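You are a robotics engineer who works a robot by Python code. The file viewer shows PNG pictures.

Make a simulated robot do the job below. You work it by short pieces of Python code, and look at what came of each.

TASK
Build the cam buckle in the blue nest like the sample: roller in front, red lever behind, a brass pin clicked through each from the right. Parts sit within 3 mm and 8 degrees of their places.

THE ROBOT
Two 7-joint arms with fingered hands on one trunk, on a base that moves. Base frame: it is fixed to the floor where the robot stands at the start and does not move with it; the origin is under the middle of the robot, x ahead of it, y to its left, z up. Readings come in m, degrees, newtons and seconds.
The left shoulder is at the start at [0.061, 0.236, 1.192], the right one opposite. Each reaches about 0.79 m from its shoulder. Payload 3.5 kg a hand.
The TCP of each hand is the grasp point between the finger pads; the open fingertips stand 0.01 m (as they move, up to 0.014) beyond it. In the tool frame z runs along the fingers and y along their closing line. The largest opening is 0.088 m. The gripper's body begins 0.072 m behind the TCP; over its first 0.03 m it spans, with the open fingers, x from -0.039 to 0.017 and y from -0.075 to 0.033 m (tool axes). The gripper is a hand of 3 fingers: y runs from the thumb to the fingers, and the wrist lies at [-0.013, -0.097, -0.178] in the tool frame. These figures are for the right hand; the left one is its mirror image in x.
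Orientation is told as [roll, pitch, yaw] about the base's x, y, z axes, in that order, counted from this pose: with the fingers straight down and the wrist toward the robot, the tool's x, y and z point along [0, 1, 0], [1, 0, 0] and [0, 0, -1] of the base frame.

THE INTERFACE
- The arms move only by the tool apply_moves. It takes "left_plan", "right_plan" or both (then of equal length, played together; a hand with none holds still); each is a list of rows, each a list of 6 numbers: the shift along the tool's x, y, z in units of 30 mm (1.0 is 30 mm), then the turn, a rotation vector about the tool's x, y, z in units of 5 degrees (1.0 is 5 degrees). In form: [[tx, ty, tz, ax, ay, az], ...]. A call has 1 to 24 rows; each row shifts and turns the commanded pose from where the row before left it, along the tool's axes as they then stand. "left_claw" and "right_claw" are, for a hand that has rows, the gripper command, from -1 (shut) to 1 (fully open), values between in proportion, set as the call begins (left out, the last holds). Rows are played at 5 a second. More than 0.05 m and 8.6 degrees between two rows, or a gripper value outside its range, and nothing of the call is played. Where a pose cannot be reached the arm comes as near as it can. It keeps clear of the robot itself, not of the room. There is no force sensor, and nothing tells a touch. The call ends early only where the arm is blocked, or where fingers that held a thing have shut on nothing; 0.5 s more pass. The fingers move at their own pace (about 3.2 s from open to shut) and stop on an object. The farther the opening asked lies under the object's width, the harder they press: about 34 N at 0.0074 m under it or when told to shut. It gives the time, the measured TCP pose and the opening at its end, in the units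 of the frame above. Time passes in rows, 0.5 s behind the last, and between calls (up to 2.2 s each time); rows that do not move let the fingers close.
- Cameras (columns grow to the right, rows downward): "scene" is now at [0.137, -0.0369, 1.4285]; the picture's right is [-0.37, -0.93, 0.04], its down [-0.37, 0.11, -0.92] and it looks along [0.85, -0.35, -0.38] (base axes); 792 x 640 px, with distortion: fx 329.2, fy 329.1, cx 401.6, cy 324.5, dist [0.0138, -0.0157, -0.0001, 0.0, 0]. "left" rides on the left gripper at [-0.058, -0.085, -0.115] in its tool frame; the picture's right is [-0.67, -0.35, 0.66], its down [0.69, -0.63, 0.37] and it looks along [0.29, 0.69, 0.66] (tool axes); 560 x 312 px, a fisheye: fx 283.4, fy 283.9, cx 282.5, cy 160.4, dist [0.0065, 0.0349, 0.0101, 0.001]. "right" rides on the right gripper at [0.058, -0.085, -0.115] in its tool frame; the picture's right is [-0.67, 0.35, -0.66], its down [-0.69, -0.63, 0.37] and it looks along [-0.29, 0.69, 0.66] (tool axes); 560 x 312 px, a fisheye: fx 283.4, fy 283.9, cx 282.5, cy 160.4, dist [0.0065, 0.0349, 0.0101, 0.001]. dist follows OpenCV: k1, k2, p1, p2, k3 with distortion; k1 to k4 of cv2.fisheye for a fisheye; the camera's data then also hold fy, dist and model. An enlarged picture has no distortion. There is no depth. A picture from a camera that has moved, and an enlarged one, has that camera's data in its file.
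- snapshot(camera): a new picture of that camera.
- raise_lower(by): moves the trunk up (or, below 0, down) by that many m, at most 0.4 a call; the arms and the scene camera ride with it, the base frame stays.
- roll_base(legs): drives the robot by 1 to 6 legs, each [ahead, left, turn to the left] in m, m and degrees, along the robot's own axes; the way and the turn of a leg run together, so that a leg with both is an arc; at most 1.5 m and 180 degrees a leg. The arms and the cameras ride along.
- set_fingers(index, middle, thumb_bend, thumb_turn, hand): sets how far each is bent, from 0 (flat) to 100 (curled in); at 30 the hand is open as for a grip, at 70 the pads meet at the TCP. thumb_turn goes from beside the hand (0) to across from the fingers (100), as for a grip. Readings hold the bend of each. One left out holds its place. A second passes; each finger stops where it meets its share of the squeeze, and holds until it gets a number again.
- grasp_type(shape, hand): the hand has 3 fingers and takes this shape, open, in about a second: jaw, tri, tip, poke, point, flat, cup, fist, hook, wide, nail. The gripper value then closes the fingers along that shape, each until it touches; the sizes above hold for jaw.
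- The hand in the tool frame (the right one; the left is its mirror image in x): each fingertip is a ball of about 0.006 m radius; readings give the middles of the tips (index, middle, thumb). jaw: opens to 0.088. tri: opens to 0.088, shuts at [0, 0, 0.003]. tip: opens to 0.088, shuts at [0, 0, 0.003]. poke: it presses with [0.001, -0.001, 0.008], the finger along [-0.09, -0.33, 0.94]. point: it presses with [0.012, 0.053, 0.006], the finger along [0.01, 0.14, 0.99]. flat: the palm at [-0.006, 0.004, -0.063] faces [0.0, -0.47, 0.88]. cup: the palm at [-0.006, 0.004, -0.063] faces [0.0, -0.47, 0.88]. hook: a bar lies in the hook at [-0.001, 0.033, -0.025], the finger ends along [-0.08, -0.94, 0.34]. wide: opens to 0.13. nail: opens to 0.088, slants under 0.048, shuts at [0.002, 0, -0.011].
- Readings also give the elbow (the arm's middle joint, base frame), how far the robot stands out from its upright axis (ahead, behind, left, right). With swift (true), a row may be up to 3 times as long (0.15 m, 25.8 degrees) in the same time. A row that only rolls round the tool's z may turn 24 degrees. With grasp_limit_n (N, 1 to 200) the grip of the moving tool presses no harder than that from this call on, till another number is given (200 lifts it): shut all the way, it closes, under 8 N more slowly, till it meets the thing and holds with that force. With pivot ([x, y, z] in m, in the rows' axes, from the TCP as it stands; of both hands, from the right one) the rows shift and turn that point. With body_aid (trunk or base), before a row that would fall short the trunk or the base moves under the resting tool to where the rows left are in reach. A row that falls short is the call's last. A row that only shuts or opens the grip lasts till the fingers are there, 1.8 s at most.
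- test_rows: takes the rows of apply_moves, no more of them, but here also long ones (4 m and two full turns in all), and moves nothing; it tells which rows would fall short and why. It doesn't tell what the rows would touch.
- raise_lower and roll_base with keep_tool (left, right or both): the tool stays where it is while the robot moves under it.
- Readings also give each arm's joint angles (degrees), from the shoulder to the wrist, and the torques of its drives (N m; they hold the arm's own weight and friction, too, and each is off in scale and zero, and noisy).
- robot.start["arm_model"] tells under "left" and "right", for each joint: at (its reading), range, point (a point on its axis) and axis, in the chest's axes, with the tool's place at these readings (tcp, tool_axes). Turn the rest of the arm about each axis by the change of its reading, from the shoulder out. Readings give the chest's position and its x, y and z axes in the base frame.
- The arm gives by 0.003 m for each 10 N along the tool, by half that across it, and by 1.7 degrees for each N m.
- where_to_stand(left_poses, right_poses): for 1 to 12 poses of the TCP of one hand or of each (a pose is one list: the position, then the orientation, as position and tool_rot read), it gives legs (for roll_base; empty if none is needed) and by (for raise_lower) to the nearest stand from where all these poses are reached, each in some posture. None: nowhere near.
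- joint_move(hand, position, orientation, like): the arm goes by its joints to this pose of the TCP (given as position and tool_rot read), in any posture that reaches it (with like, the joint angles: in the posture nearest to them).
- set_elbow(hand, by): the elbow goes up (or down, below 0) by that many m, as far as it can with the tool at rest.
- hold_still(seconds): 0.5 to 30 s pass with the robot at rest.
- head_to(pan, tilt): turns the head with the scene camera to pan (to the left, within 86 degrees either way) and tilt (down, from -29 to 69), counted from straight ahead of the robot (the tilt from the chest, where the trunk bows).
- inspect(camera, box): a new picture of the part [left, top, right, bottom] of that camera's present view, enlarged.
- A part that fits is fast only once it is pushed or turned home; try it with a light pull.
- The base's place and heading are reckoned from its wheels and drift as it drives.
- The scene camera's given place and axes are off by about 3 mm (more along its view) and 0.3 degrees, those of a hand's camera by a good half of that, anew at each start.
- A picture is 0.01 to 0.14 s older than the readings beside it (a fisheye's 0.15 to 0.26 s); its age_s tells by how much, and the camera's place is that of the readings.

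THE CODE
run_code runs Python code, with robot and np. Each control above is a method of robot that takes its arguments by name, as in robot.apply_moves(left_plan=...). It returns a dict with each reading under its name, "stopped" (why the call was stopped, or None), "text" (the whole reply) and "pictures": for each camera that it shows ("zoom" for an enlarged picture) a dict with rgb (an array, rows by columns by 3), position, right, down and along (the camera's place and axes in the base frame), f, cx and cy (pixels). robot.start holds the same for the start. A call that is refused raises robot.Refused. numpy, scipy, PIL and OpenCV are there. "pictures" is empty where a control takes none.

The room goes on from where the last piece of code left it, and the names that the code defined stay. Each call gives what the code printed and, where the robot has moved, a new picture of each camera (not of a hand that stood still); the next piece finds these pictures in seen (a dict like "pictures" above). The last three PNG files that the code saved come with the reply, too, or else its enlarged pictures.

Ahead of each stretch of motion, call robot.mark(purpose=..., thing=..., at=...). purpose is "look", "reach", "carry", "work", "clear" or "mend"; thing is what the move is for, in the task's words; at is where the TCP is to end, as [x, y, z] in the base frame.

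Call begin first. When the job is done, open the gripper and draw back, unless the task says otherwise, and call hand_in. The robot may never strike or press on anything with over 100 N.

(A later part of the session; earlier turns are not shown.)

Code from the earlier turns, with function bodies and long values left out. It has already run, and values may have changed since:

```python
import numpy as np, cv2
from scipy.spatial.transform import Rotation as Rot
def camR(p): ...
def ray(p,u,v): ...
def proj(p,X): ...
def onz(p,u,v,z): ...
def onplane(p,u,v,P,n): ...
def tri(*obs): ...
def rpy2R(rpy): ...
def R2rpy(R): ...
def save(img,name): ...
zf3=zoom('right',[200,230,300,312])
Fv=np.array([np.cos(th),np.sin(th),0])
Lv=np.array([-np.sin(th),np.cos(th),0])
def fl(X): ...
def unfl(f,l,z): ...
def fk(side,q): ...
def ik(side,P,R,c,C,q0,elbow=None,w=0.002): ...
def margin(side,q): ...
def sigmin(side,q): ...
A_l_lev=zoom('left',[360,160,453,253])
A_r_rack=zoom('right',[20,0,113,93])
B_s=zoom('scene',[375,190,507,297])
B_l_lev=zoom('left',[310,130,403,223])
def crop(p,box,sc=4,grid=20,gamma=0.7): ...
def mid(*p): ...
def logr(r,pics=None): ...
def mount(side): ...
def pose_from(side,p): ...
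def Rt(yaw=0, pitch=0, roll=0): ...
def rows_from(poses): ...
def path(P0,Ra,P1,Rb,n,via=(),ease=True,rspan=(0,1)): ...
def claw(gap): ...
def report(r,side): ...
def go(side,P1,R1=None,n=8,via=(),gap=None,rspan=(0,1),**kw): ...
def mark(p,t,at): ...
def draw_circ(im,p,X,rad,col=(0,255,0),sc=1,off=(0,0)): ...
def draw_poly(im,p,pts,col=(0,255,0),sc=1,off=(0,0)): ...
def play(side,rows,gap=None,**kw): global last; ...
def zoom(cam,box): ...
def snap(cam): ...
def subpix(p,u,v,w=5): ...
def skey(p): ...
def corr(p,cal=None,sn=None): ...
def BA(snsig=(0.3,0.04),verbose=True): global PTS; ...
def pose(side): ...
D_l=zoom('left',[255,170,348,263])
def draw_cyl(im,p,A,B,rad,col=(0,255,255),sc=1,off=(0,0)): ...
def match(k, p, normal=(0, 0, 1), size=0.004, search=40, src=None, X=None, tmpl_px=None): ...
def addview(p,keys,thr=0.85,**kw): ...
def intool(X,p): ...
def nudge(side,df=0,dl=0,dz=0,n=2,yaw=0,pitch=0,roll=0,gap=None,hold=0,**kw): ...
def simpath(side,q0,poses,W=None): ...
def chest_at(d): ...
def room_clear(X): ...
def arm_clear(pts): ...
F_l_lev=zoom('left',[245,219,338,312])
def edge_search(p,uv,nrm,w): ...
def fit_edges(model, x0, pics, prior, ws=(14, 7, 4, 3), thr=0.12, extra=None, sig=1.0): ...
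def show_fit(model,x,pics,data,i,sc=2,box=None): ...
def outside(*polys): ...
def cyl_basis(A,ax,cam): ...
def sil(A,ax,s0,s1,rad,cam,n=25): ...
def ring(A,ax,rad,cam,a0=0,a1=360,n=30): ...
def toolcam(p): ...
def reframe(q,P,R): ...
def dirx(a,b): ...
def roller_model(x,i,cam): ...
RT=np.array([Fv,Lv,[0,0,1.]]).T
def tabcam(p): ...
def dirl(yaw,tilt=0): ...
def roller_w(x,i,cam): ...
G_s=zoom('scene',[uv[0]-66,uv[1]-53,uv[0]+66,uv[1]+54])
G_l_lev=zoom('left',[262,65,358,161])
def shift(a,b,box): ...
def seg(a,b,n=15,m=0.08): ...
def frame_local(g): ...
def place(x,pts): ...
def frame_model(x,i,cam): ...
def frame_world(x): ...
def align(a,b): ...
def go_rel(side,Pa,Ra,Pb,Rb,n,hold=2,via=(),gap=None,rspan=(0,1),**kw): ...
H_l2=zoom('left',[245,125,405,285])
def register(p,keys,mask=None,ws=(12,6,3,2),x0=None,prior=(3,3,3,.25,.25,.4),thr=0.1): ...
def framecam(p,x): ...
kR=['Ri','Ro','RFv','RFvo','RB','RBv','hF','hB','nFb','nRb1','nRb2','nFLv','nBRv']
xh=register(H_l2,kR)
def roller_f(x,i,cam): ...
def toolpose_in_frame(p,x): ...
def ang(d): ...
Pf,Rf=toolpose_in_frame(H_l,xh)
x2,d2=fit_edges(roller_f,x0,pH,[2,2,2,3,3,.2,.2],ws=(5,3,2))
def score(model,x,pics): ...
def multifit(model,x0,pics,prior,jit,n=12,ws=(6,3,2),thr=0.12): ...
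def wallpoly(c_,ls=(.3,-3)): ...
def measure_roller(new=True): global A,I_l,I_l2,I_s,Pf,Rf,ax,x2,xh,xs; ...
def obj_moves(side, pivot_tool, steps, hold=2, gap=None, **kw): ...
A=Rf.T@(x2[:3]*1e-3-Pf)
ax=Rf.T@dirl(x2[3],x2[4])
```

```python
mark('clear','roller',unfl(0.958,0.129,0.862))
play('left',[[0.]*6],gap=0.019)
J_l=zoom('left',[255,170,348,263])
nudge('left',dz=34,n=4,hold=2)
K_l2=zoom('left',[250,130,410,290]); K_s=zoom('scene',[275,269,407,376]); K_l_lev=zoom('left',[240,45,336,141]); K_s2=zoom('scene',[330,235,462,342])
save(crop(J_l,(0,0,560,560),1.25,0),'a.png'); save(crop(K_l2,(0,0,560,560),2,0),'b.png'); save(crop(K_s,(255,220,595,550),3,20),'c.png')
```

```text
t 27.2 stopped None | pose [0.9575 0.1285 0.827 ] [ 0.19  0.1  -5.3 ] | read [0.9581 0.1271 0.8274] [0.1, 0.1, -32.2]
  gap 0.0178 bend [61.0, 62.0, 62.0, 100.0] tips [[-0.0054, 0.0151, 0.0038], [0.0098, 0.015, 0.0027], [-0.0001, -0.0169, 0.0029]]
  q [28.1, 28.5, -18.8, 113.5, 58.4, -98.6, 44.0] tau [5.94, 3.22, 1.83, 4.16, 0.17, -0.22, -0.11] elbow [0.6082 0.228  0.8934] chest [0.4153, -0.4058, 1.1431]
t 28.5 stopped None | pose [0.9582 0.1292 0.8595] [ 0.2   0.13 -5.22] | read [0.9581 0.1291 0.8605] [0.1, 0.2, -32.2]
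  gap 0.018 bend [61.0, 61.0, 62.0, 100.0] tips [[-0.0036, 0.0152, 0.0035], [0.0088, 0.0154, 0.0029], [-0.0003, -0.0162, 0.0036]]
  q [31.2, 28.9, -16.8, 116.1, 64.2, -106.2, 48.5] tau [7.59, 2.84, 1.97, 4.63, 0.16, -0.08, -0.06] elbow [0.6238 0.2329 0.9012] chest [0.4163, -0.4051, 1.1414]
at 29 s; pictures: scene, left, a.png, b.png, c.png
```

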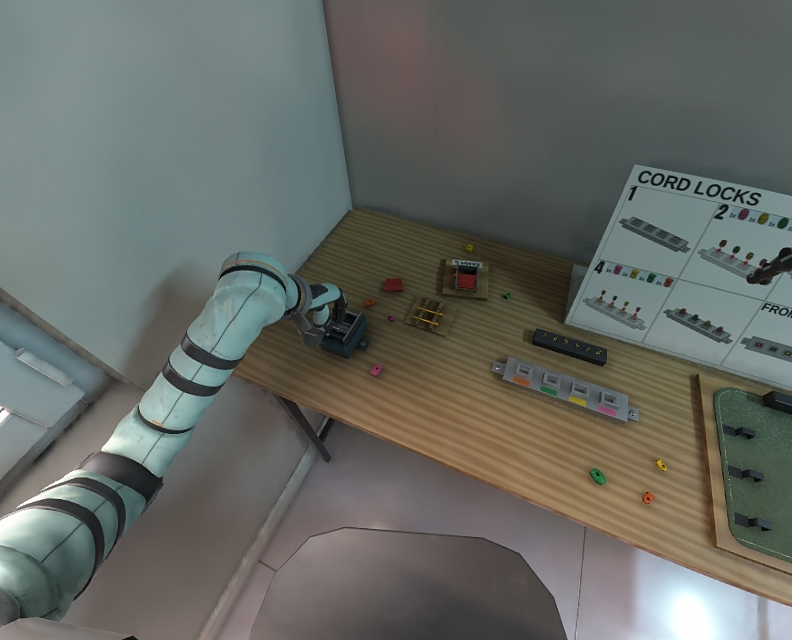

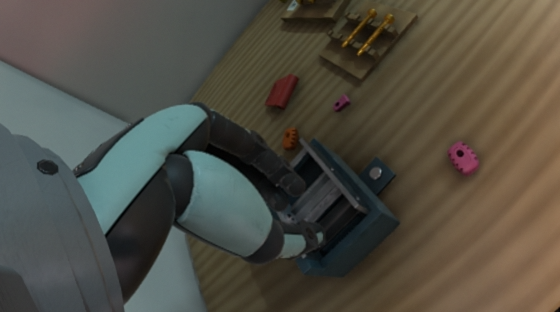

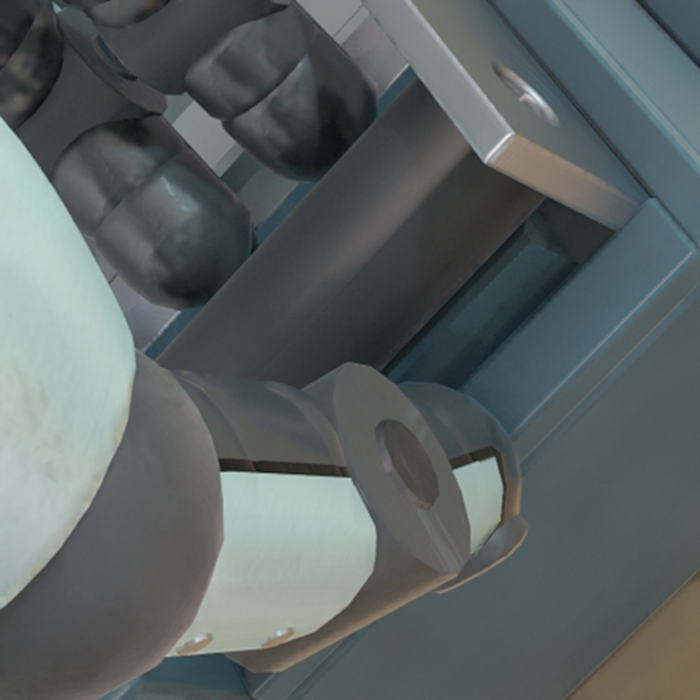

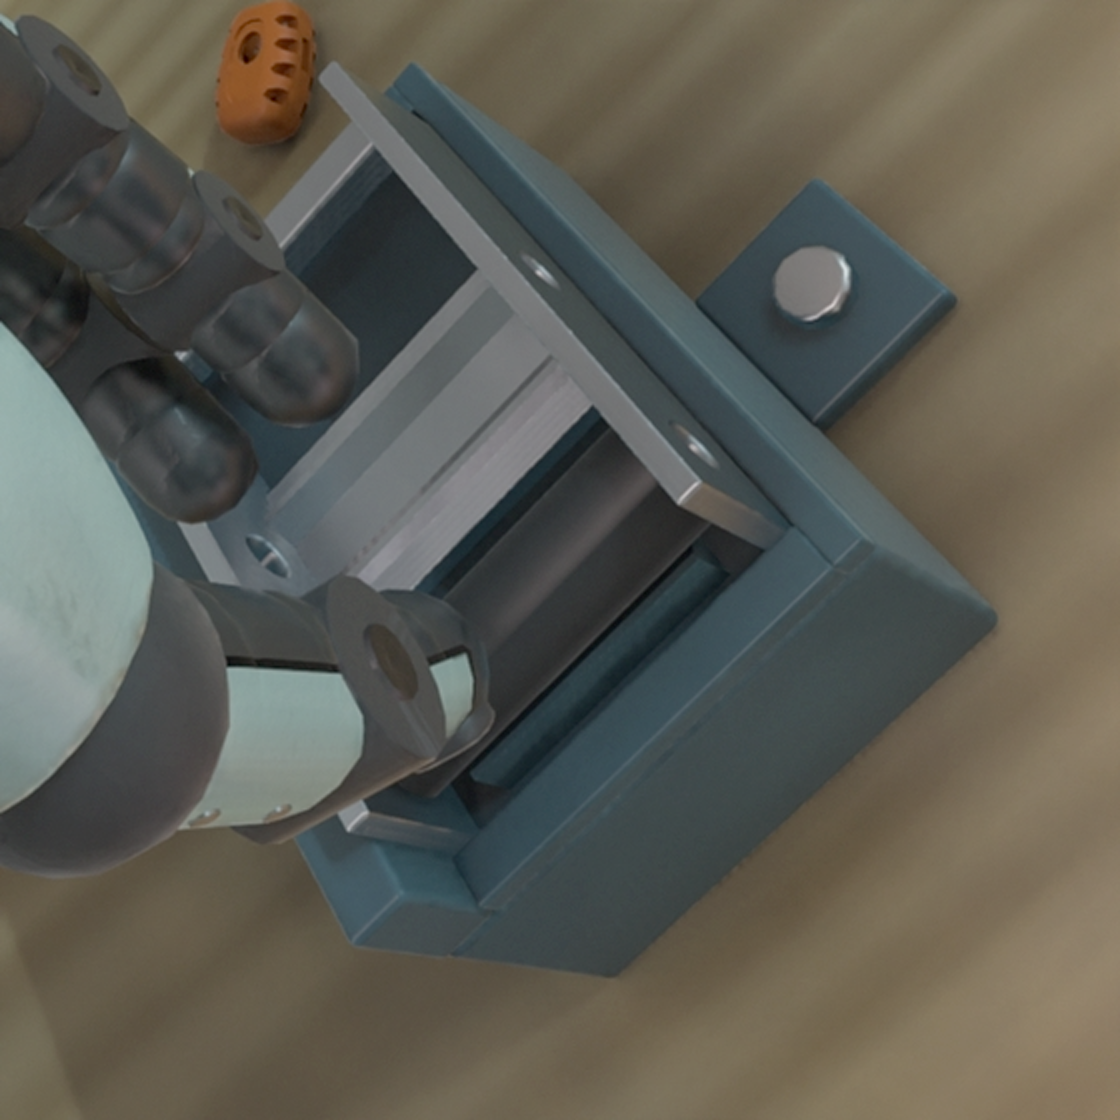

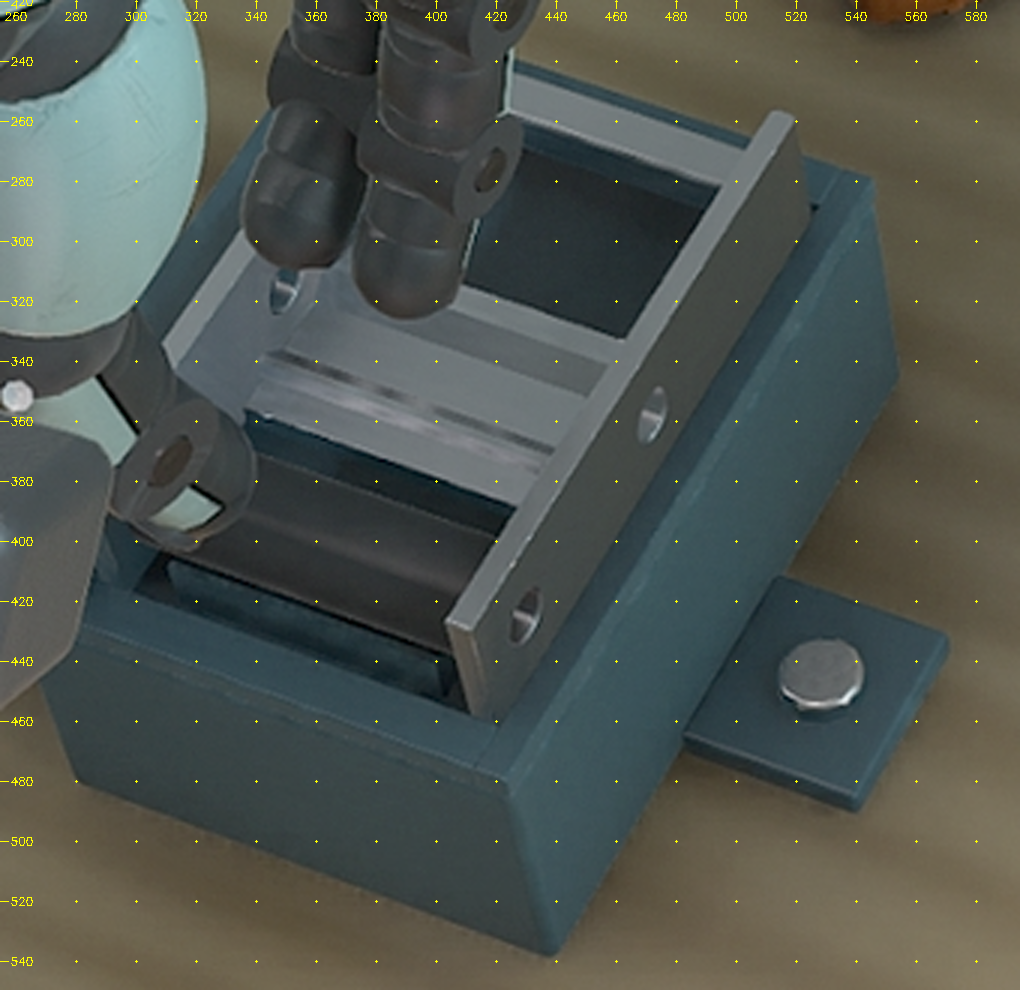

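```python
kF=['Ri','Ro','RFv','RFvo','RB','RBv','hF','hB']
xk=register(K_l2,kR+['hBL','LFv'],x0=xh); ck=framecam(K_l2,xk)
def roller_only(x,i,cam): return sil(x[:3]*1e-3,dirl(x[3],x[4]),0.001,0.040,x[5]*1e-3,cam,40)
pk=[(ck,outside(wallpoly(ck),[(0,250),(170,280),(235,295),(255,360),(210,392),(0,460)]))]
xx,dd=fit_edges(roller_only,[8.9,0.6,-9.9,0,0,6.55],pk,[2,.01,.05,2,.05,.1],ws=(6,3,2),thr=0.08)
im1=show_fit(roller_only,xx,pk,dd,0,2.5,(160,170,440,450))
# lever: right end centre of barrel, yaw, radius, length, tail tip (along, up), tail half width
def lever_pts(x):
    A=x[:3]*1e-3; ax=dirl(x[3]); fw=np.cross(ax,[0,0,1.]); return A,ax,fw
def lever_w(x,i,cam):
    A,ax,fw=lever_pts(x); r_=x[4]*1e-3; L_=x[5]*1e-3; up=np.array([0,0,1.])
    Tm=A+ax*L_/2+(fw*x[6]+up*x[7])*1e-3; hw=x[8]*1e-3
    s_=sil(A,ax,0.001,L_-.001,r_,cam); s_=min(s_,key=lambda l:l[0]@fw)
    def arc(c_,a0,a1): t=np.radians(np.linspace(a0,a1,14)); return c_+r_*(np.outer(np.cos(t),fw)+np.outer(np.sin(t),up))
    J=r_*(fw*np.cos(np.radians(x[9]))+up*np.sin(np.radians(x[9])))
    return [s_,arc(A,70,185),arc(A+ax*L_,70,185),seg(Tm-hw*ax,Tm+hw*ax),seg(A+J,Tm-hw*ax),seg(A+J+ax*L_,Tm+hw*ax),seg(A+J,A+J+ax*L_)]
pl=[(tabcam(p),None) for p in (B_l_lev,F_l_lev,G_l_lev,A_l_lev,B_s,G_s,A_r_rack)]
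xl,dl_=fit_edges(lever_w,[1148,71,788,24,7,41,35.5,-4.5,17,45],pl,[3,3,2,4,1,1,3,2,2,20],ws=(10,6,3,2))
save(np.hstack([im1,show_fit(lever_w,xl,pl,dl_,2,2.5,(0,60,280,340))]),'a.png')
save(np.hstack([show_fit(lever_w,xl,pl,dl_,0,2,(60,30,410,380)),show_fit(lever_w,xl,pl,dl_,1,2,(80,200,430,550))]),'b.png')
save(crop(K_l_lev,(130,150,370,400),4,20),'c.png')
```

```text
fit [947.26 109.56 833.27  -0.1   -0.27  -0.55] sd [0.12 0.05 0.23 0.08 0.13 0.04] n 236 med 0.33
fit [ 9.4   0.6  -9.9   0.13  0.    6.65] sd [0.06 0.01 0.05 0.16 0.05 0.03] n 62 med 0.05
fit [1148.55   71.75  786.7    24.51    6.9    41.04   36.21   -3.91   17.09   44.4 ] sd [0.06 0.03 0.06 0.07 0.03 0.04 0.14 0.15 0.04 1.56] n 791 med 0.42
at 29 s; pictures: a.png, b.png, c.png
```

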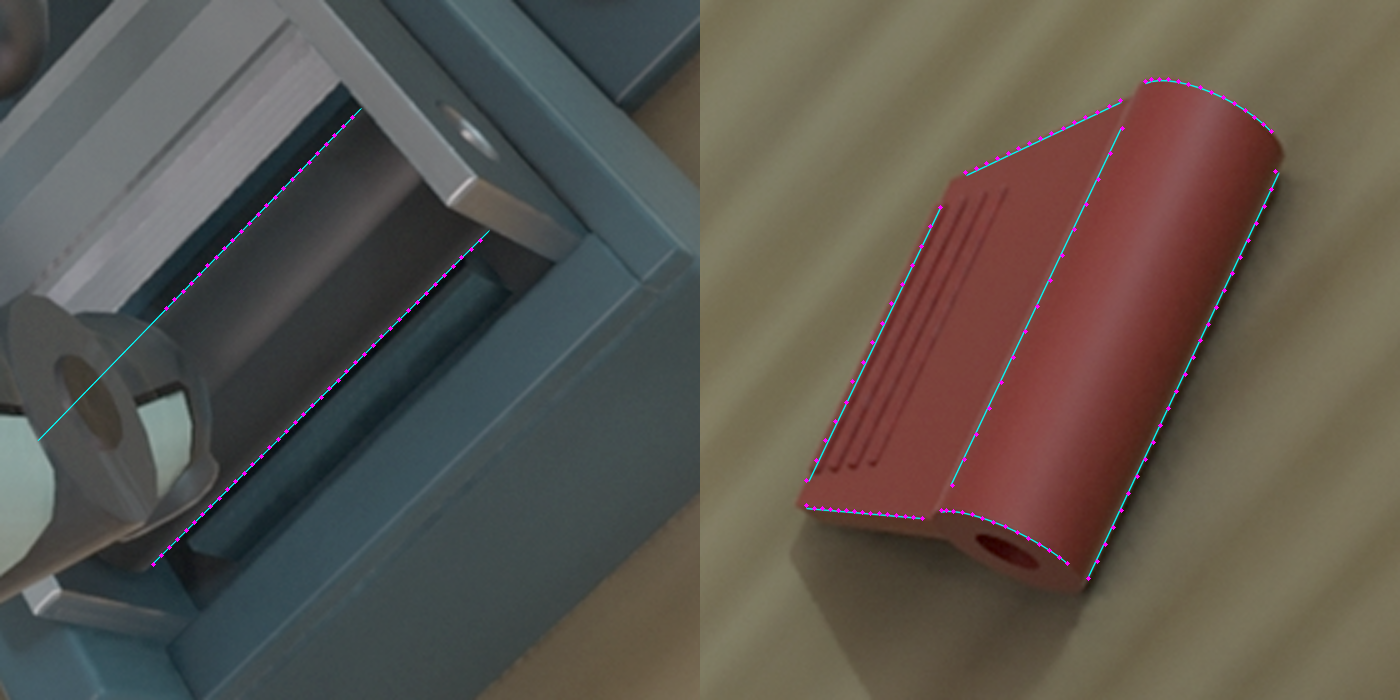

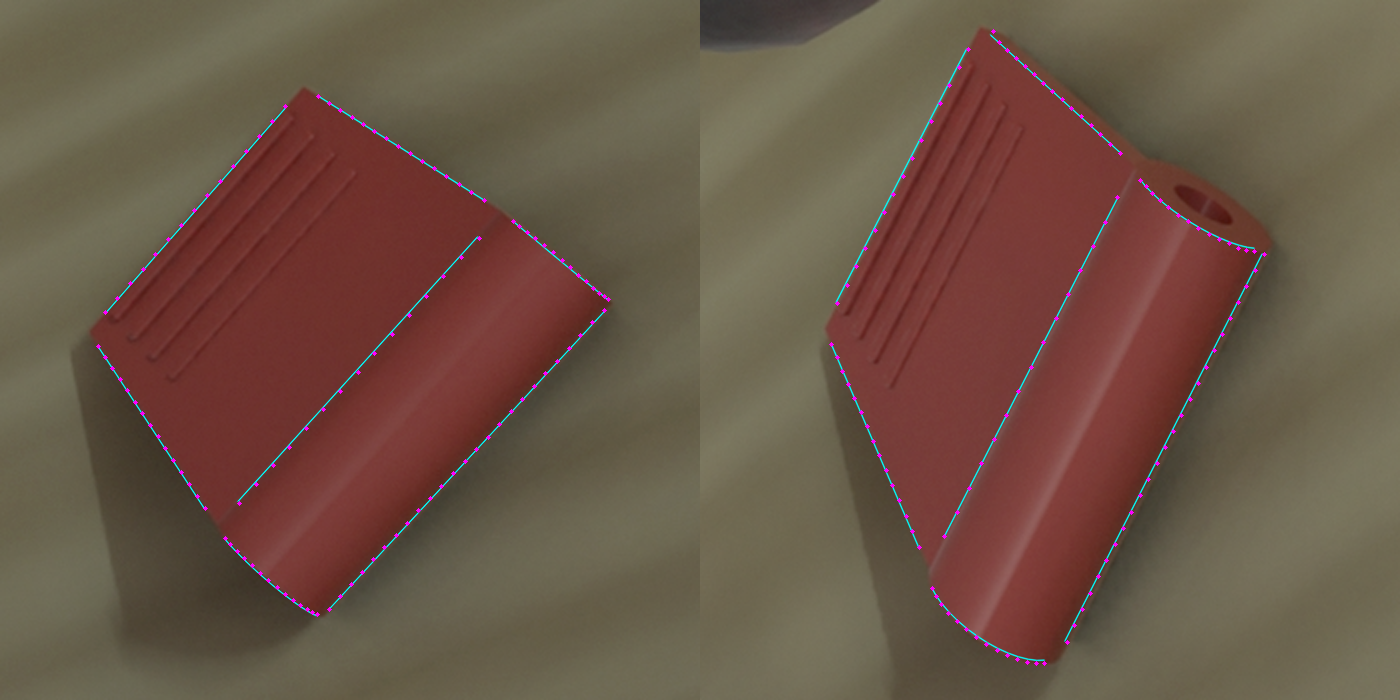

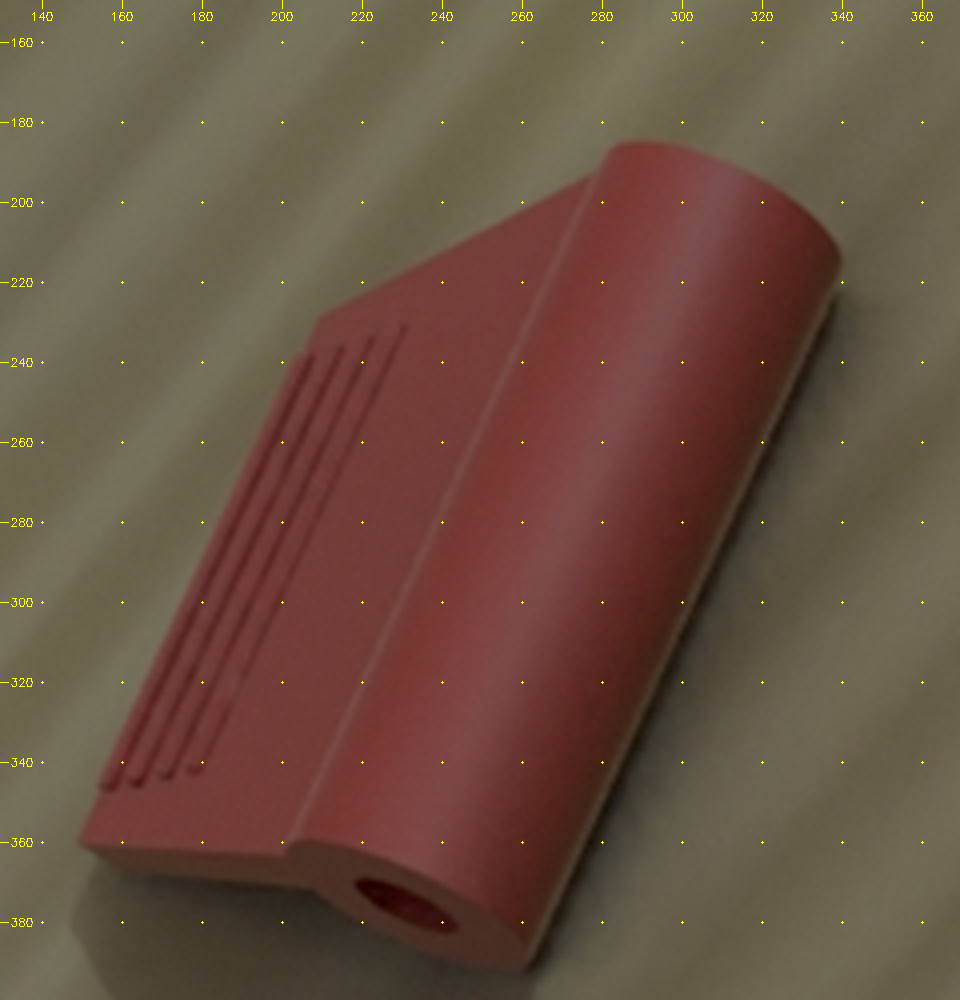

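```python
Al,axl,fwl=lever_pts(xl); Gc=Al+axl*0.0205+fwl*0.0146; print(Gc)
T=unfl(Gc[0],Gc[1],0.815)
mark('reach','red lever',T)
last=robot.grasp_type(shape='nail',hand='left'); report(last,'left')
L_s0=zoom('scene',[275,269,407,376])
P,R=pose('left')
go_rel('left',P,R,T,Rt(24.5),13,via=[P+[0,0,0.01]+0.08*Fv,T+[0,0,0.07]],gap=0.048)
L_state=last
L_l=zoom('left',[240,135,400,295]); L_s=zoom('scene',[330,225,462,332])
save(L_s0['rgb'],'a.png'); save(crop(L_l,(0,0,560,560),2,0),'b.png'); save(crop(L_s,(200,100,560,440),3,0),'c.png')
```

```text
[1.1533 0.0965 0.7867]
t 29.4 stopped None | pose [0.9583 0.1291 0.8593] [ 0.19  0.14 -5.22] | read [0.9581 0.129  0.8603] [0.1, 0.2, -32.2]
  gap 0.0769 bend [31.0, 91.0, 36.0, 98.0] tips [[0.0003, 0.0497, 0.002], [0.0075, -0.0024, -0.037], [-0.0005, -0.0493, 0.0015]]
  q [31.2, 28.9, -16.8, 116.1, 64.1, -106.2, 48.5] tau [7.56, 2.86, 2.18, 4.53, 0.21, -0.07, -0.06] elbow [0.6214 0.2337 0.9026] chest [0.4163, -0.4051, 1.1414]
move by [195.0713 -32.6697 -44.2929] turn [-0.1654 -0.1673 29.719 ]
t 34.5 stopped None | pose [1.1532 0.095  0.8145] [ 0.31  0.41 24.46] | read [1.1519 0.0951 0.814 ] [0.2, 0.4, -2.6]
  gap 0.0481 bend [54.0, 93.0, 38.0, 100.0] tips [[-0.0006, 0.0294, -0.011], [0.0078, -0.0031, -0.0389], [-0.0002, -0.0316, -0.0112]]
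  q [61.9, 8.4, -26.4, 55.8, 31.7, -83.6, 66.5] tau [13.51, 1.54, 1.0, 5.77, 0.05, -0.19, -0.08] elbow [0.7778 0.1306 0.9773] chest [0.4174, -0.4057, 1.1416]
at 35 s; pictures: scene, left, a.png, b.png, c.png
```

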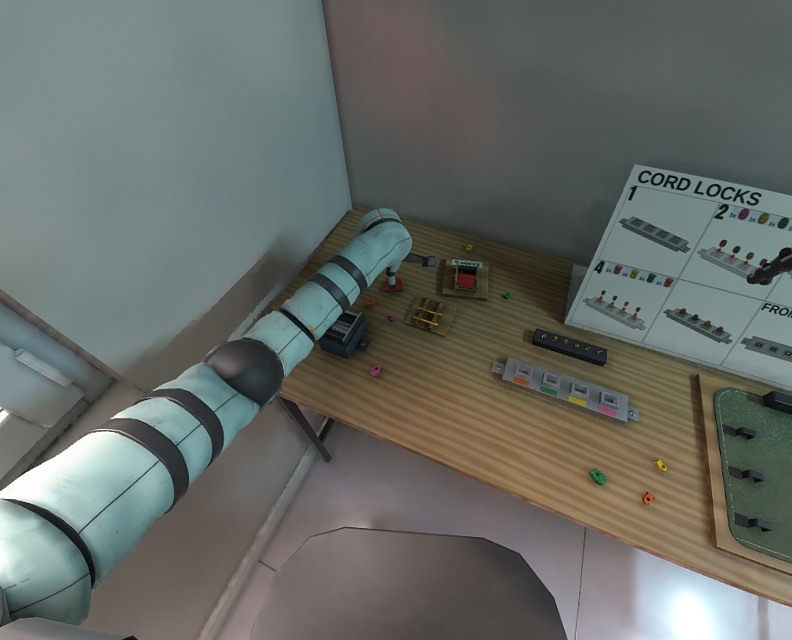

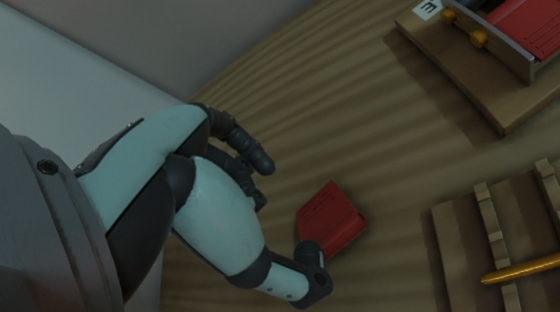

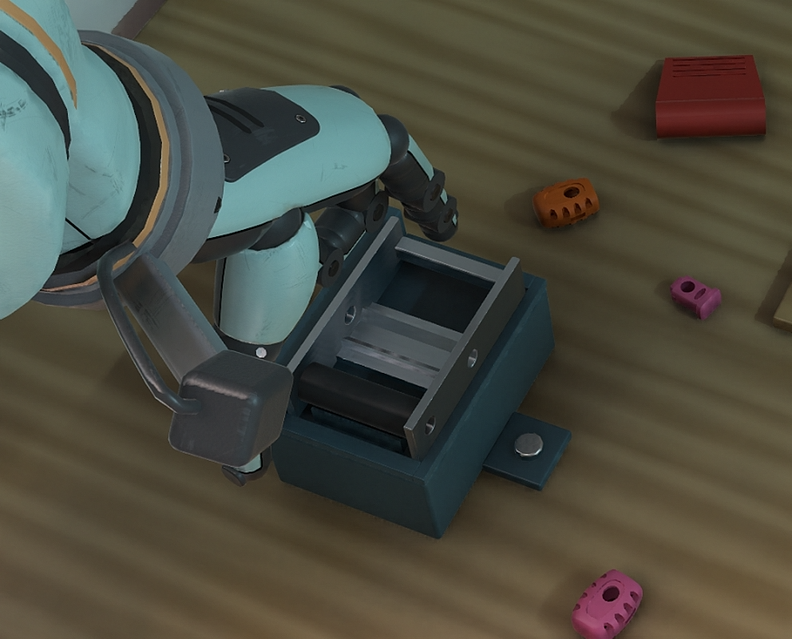

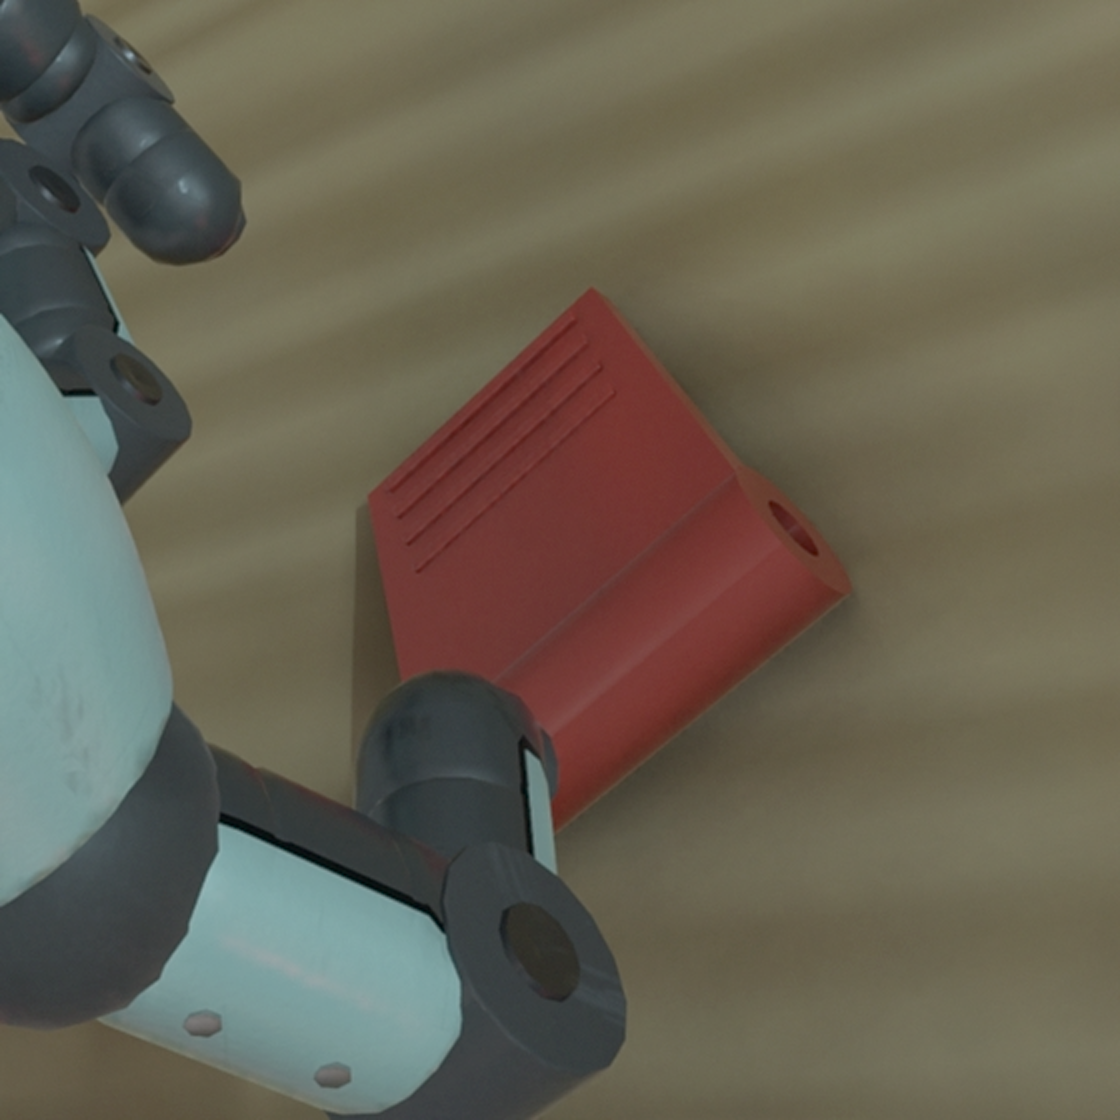

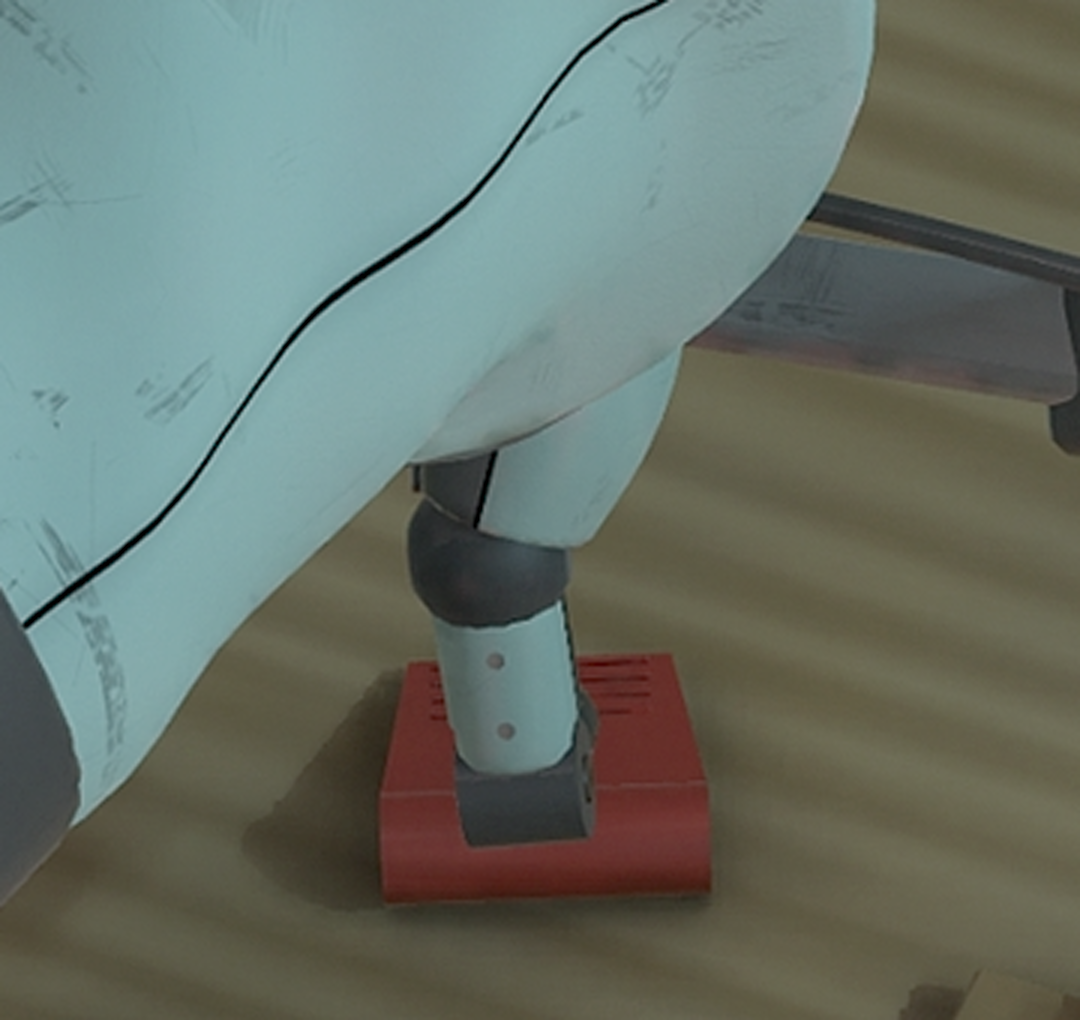

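```python
tc=toolcam(L_l); ex=np.array([1.,0,0])
for xx in (-0.007,-0.009):
    print(xx,'thumb IP',onplane(tc,270,475,[xx,0,0],ex)*1e3,'rim',onplane(tc,312,510,[xx,0,0],ex)*1e3,onplane(tc,222,440,[xx,0,0],ex)*1e3,'index DIP',onplane(tc,66,27,[xx,0,0],ex)*1e3)
print('thumb nail',onplane(tc,274,368,[-0.004,0,0],ex)*1e3,onplane(tc,278,394,[-0.004,0,0],ex)*1e3)
print('index nail',onplane(tc,122,108,[-0.003,0,0],ex)*1e3)
tD=toolcam(D_l); print('jaw thumb IP',onplane(tD,327,379,[-0.008,0,0],ex)*1e3,'nail',onplane(tD,416,420,[-0.004,0,0],ex)*1e3,onplane(tD,378,449,[-0.004,0,0],ex)*1e3)
tE=toolcam(H_l2); print('jaw index DIP',onplane(tE,149,141,[-0.012,0,0],ex)*1e3)
print('right open thumb IP',onplane(toolcam(zf3),238,278,[0.008,0,0],ex)*1e3,'nail',onplane(toolcam(zf3),86,480,[0.004,0,0],ex)*1e3,onplane(toolcam(zf3),135,472,[0.004,0,0],ex)*1e3)
occL=[(0,0),(130,0),(130,340),(225,328),(280,365),(320,560),(0,560)]
def lever_w2(x,i,cam):
    A,ax,fw=lever_pts(x); return lever_w(x,i,cam)+[ring(A,ax,0.003,cam)]
pl=[(tabcam(L_l),outside(occL))]
xl2,dl2=multifit(lever_w2,xl,pl,[2,2,1.0,.5,.03,.1,.1,.15,.04,2],np.array([1,1,.5,0,0,0,0,0,0,0]),ws=(10,5,3,2))
im=show_fit(lever_w2,xl2,pl,dl2,0,2)
for t in last['left_fingertips']: draw_circ(im,tc,np.array(t),0.006,sc=2)
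save(im,'a.png')
Al,axl,fwl=lever_pts(xl2)
print('barrel mid in tool',intool(RT@(Al+axl*0.0205),L_l),'tail top',intool(RT@(Al+axl*0.0205+fwl*xl2[6]*1e-3+[0,0,xl2[7]*1e-3]),L_l))
pr=snap('right'); P,R=pose('left'); print(proj(pr,[P,RT@Al]))
```

```text
-0.007 thumb IP [ -7.     -49.9923 -23.424 ] rim [ -7.     -53.8679 -17.8882] [ -7.     -46.3205 -30.0807] index DIP [ -7.      39.486  -19.7701]
-0.009 thumb IP [ -9.     -51.4523 -27.1526] rim [ -9.     -55.1708 -21.8411] [ -9.     -47.9292 -33.5397] index DIP [ -9.      34.4018 -23.6467]
thumb nail [ -4.     -29.9943  -2.4362] [ -4.     -34.77    -5.3183]
index nail [-3.     27.6524 -6.0347]
jaw thumb IP [ -8.     -27.7239 -16.0154] nail [ -4.     -24.5131   4.0344] [ -4.     -29.1554  -5.3419]
jaw index DIP [-12.      17.7665  -8.0823]
right open thumb IP [  8.     -45.4164 -16.6017] nail [  4.     -58.4821  -0.9482] [  4.     -57.8309  -7.8519]
best 61.1 [1147.79   69.87  788.08   24.48    6.92   41.06   36.17   -3.94   17.1    41.22]
barrel mid in tool [ -0.2627 -15.1756  26.5148] tail top [-0.2718 21.0207 30.1978]
[[ 77.7217 -35.3617]
 [ 75.9204 -15.7461]]
at 35 s; pictures: a.png
```

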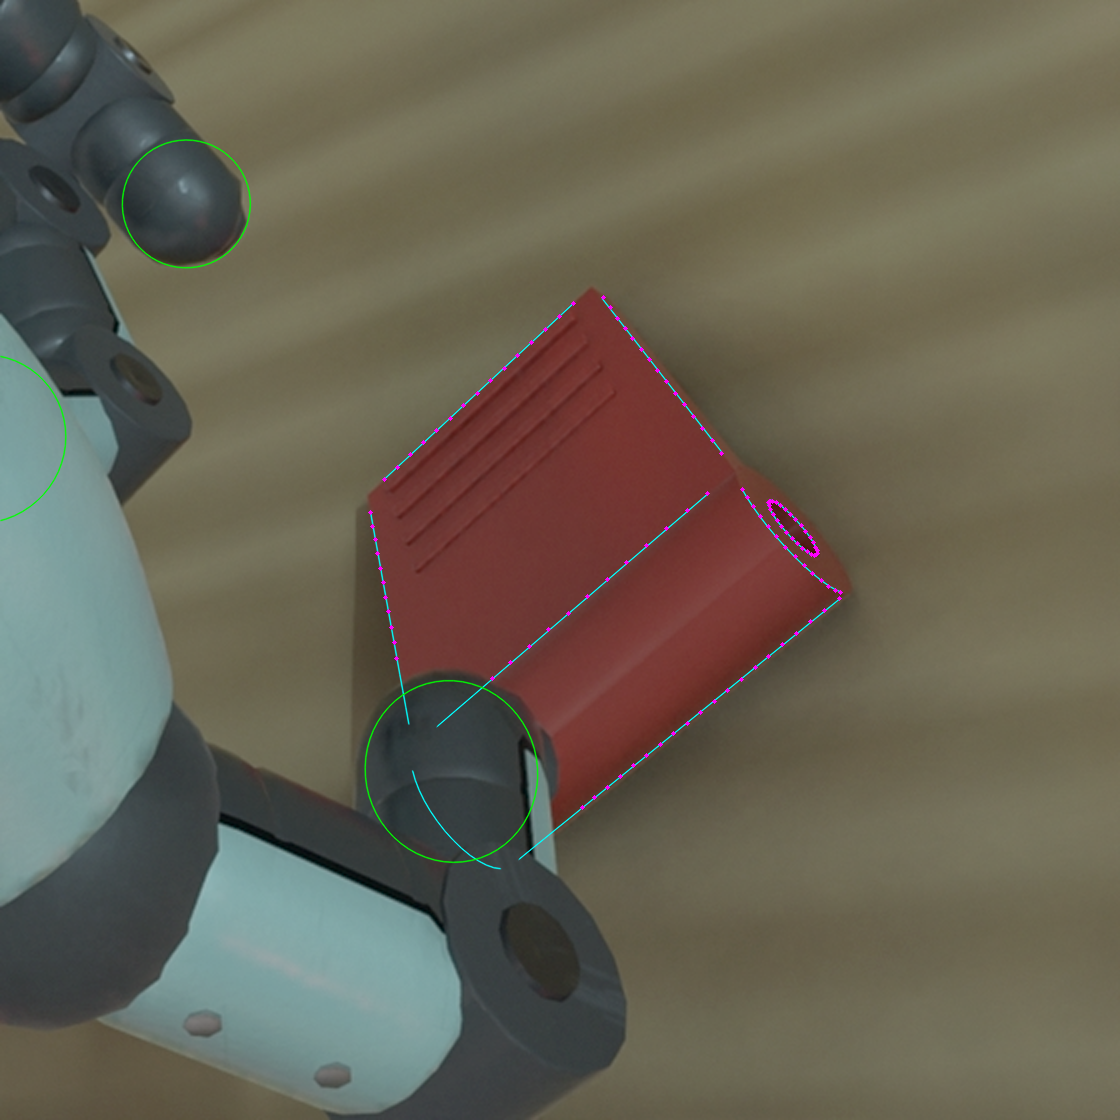

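```python
Pl_,Rl_=pose_from('left',L_l)
mid_t=np.array([-0.0004,-0.0009,-0.0111])
Gc=RT@(Al+axl*0.0205+fwl*0.0146); Gc[2]=xl2[2]*1e-3-0.0069+0.0095
R1=Rt(24.5,1.3,0)
P1=Gc-R1@mid_t
mark('reach','red lever',P1)
go_rel('left',Pl_,Rl_,P1,R1,6)
def look_lever(x0):
    global M_l,xl3
    M_l=zoom('left',[225,130,385,290]); tc=toolcam(M_l)
    occ=[(0,0),(185,0),(185,150),(160,260),(180,360),(270,345),(330,375),(370,560),(0,560)]
    pl=[(tabcam(M_l),outside(occ))]
    xl3,d3=multifit(lever_w2,x0,pl,[2,2,1.5,.5,.03,.1,.1,.15,.04,2],np.array([1,1,.5,0,0,0,0,0,0,0]),ws=(10,5,3,2))
    im=show_fit(lever_w2,xl3,pl,d3,0,2); save(im,'a.png')
    Al,axl,fwl=lever_pts(xl3)
    print('barrel mid in tool',intool(RT@(Al+axl*0.0205),M_l),'tail top',intool(RT@(Al+axl*0.0205+fwl*xl3[6]*1e-3+[0,0,xl3[7]*1e-3]),M_l))
look_lever(xl2)
save(crop(zoom('left',[232,135,325,228]),(0,0,560,560),2,0),'b.png')
```

```text
move by [ -0.2259   0.2116 -34.9237] turn [-0.6513  0.6796  0.0409]
t 36.2 stopped None | pose [1.1542 0.0967 0.7788] [-0.06  0.91 24.35] | read [1.1532 0.0967 0.7778] [-0.1, 1.0, -2.5]
  gap 0.0481 bend [54.0, 93.0, 38.0, 100.0] tips [[-0.0006, 0.0294, -0.011], [0.0078, -0.0031, -0.0389], [-0.0002, -0.0316, -0.0112]]
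  q [61.7, 7.4, -28.2, 49.2, 29.3, -75.8, 64.8] tau [13.4, 1.37, 1.1, 5.72, 0.08, -0.18, -0.07] elbow [0.7782 0.1262 0.9772] chest [0.4174, -0.4057, 1.1416]
best 45.5 [1149.43   71.44  788.07   24.42    6.92   41.08   36.16   -3.93   17.09   41.82]
barrel mid in tool [ -0.538  -14.9088  -8.9991] tail top [-0.4925 21.3109 -5.6496]
at 36 s; pictures: scene, left, a.png, b.png
```

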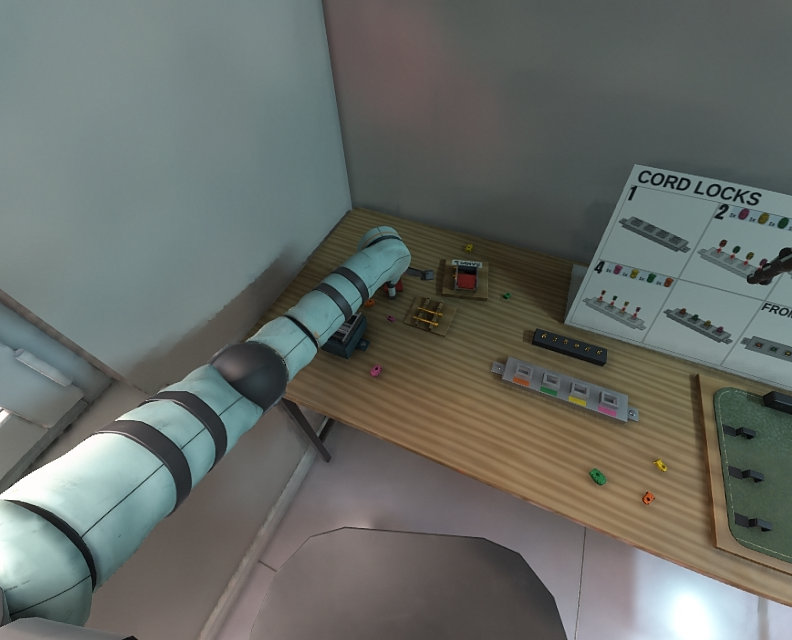

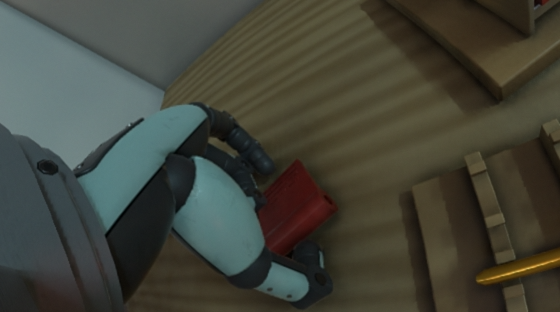

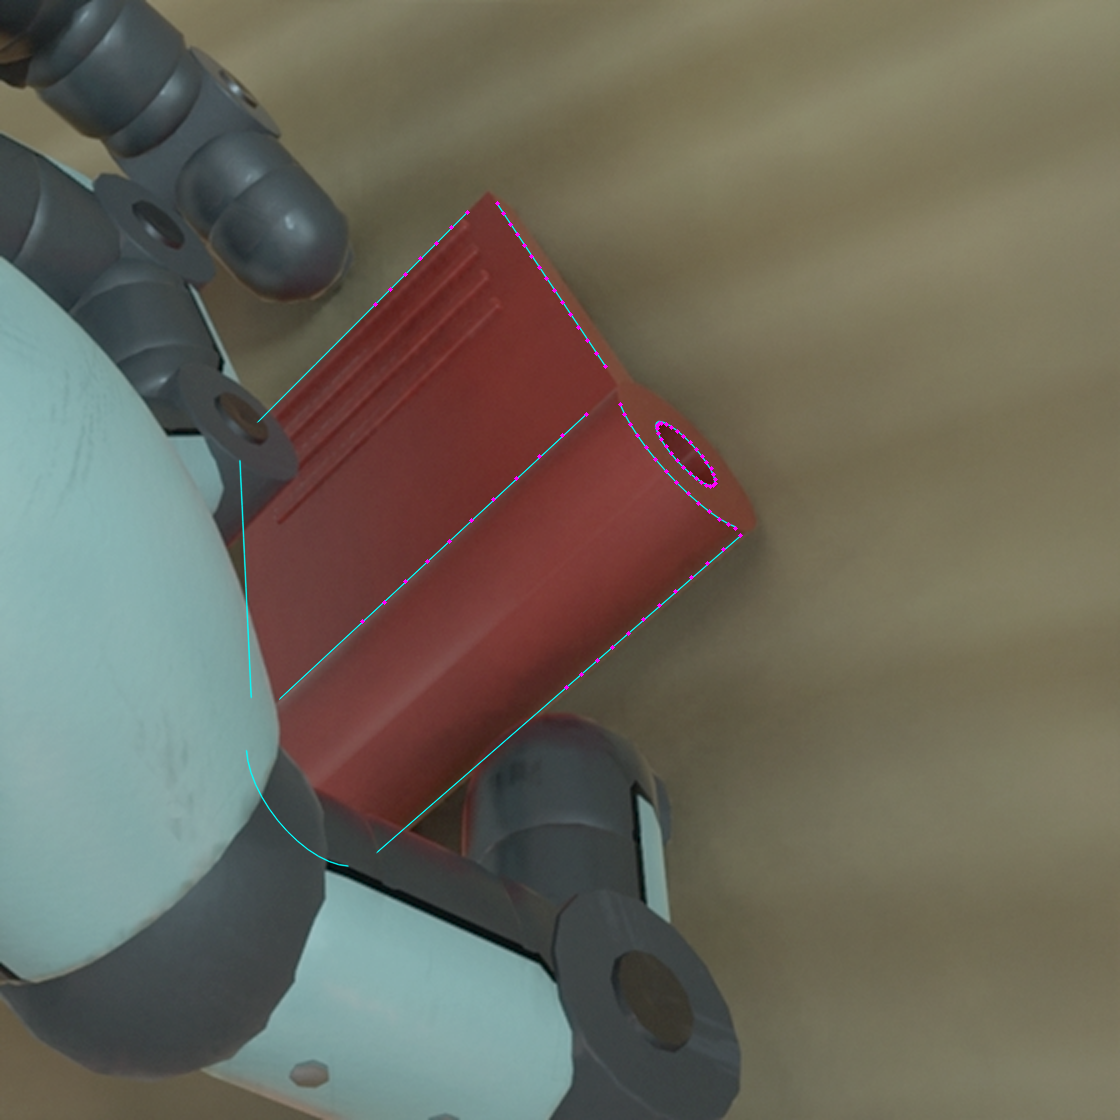

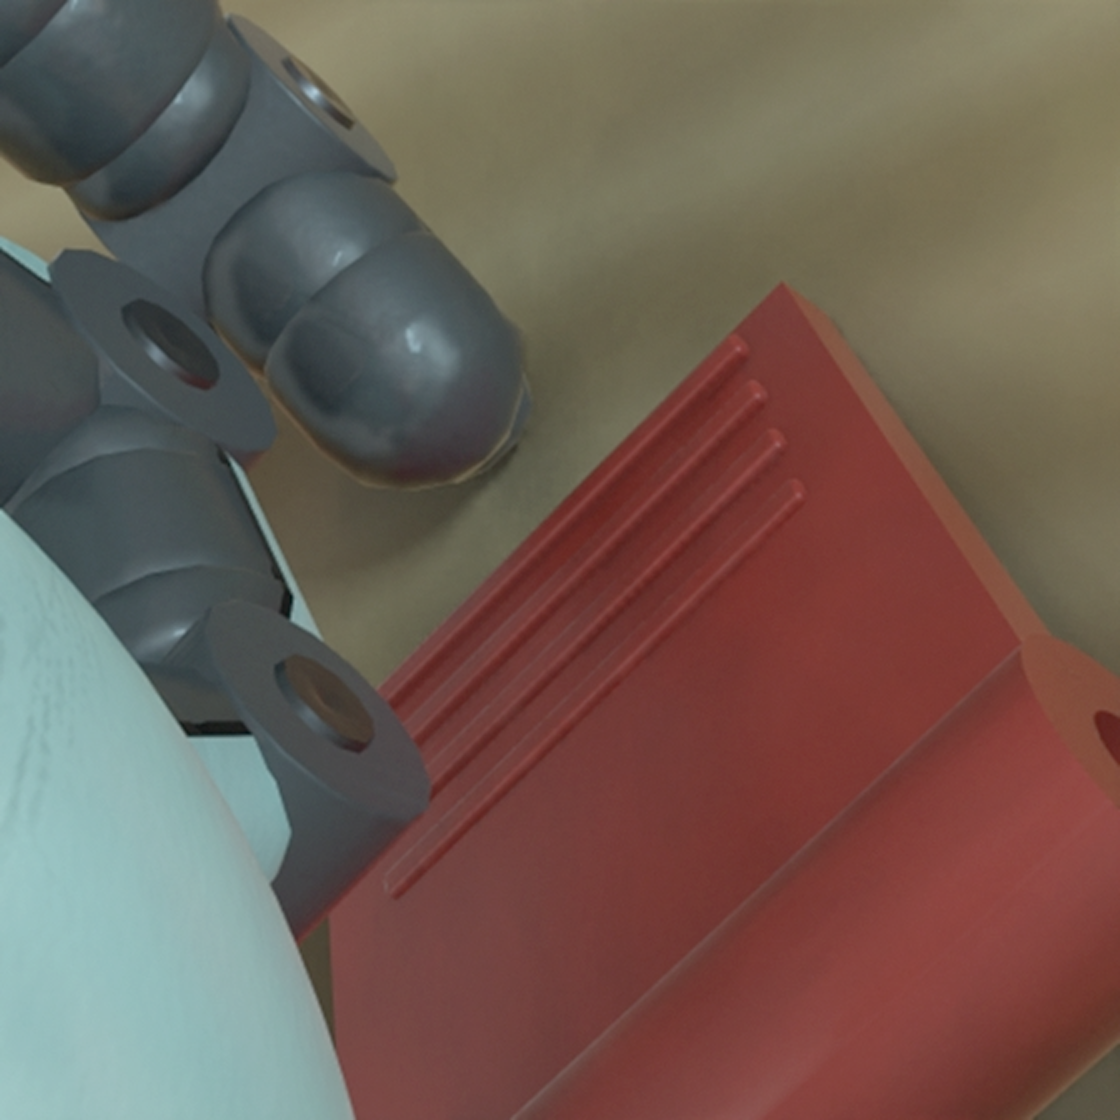

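```python
nudge('left',df=-0.4,dl=-0.2,dz=-0.9,n=1)
play('left',[[0.]*6],gap=0.0365,grasp_limit_n=10)
look_lever(xl3)
save(crop(zoom('left',[232,135,325,228]),(0,0,560,560),2,0),'b.png')
```

```text
t 36.5 stopped None | pose [1.1541 0.0967 0.7789] [-0.08  0.92 24.36] | read [1.1532 0.0967 0.7779] [-0.1, 1.0, -2.5]
  gap 0.0481 bend [54.0, 93.0, 38.0, 100.0] tips [[-0.0006, 0.0294, -0.011], [0.0078, -0.0031, -0.0389], [-0.0002, -0.0316, -0.0112]]
  q [61.6, 7.4, -28.2, 49.2, 29.3, -75.8, 64.8] tau [13.77, 1.48, 0.96, 5.28, 0.06, -0.15, -0.05] elbow [0.7782 0.1262 0.9772] chest [0.4174, -0.4057, 1.1416]
t 37.8 stopped None | pose [1.1524 0.0955 0.7797] [-0.15  0.89 24.39] | read [1.1528 0.096  0.7783] [-0.1, 0.9, -2.5]
  gap 0.0354 bend [67.0, 96.0, 42.0, 100.0] tips [[-0.001, 0.0208, -0.0117], [0.0083, -0.0024, -0.0442], [-0.0008, -0.0239, -0.0118]]
  q [61.5, 7.4, -28.2, 49.6, 29.2, -75.9, 65.0] tau [11.96, 1.4, 0.76, 5.16, 0.21, -0.23, -0.07] elbow [0.7779 0.1236 0.9732] chest [0.4169, -0.4057, 1.1416]
best 42.9 [1149.     71.36  787.74   24.47    6.93   41.1    36.14   -3.93   17.08   42.2 ]
barrel mid in tool [ -0.1129 -13.2451  -7.7851] tail top [-0.0553 22.955  -4.4175]
at 38 s; pictures: scene, left, a.png, b.png
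```

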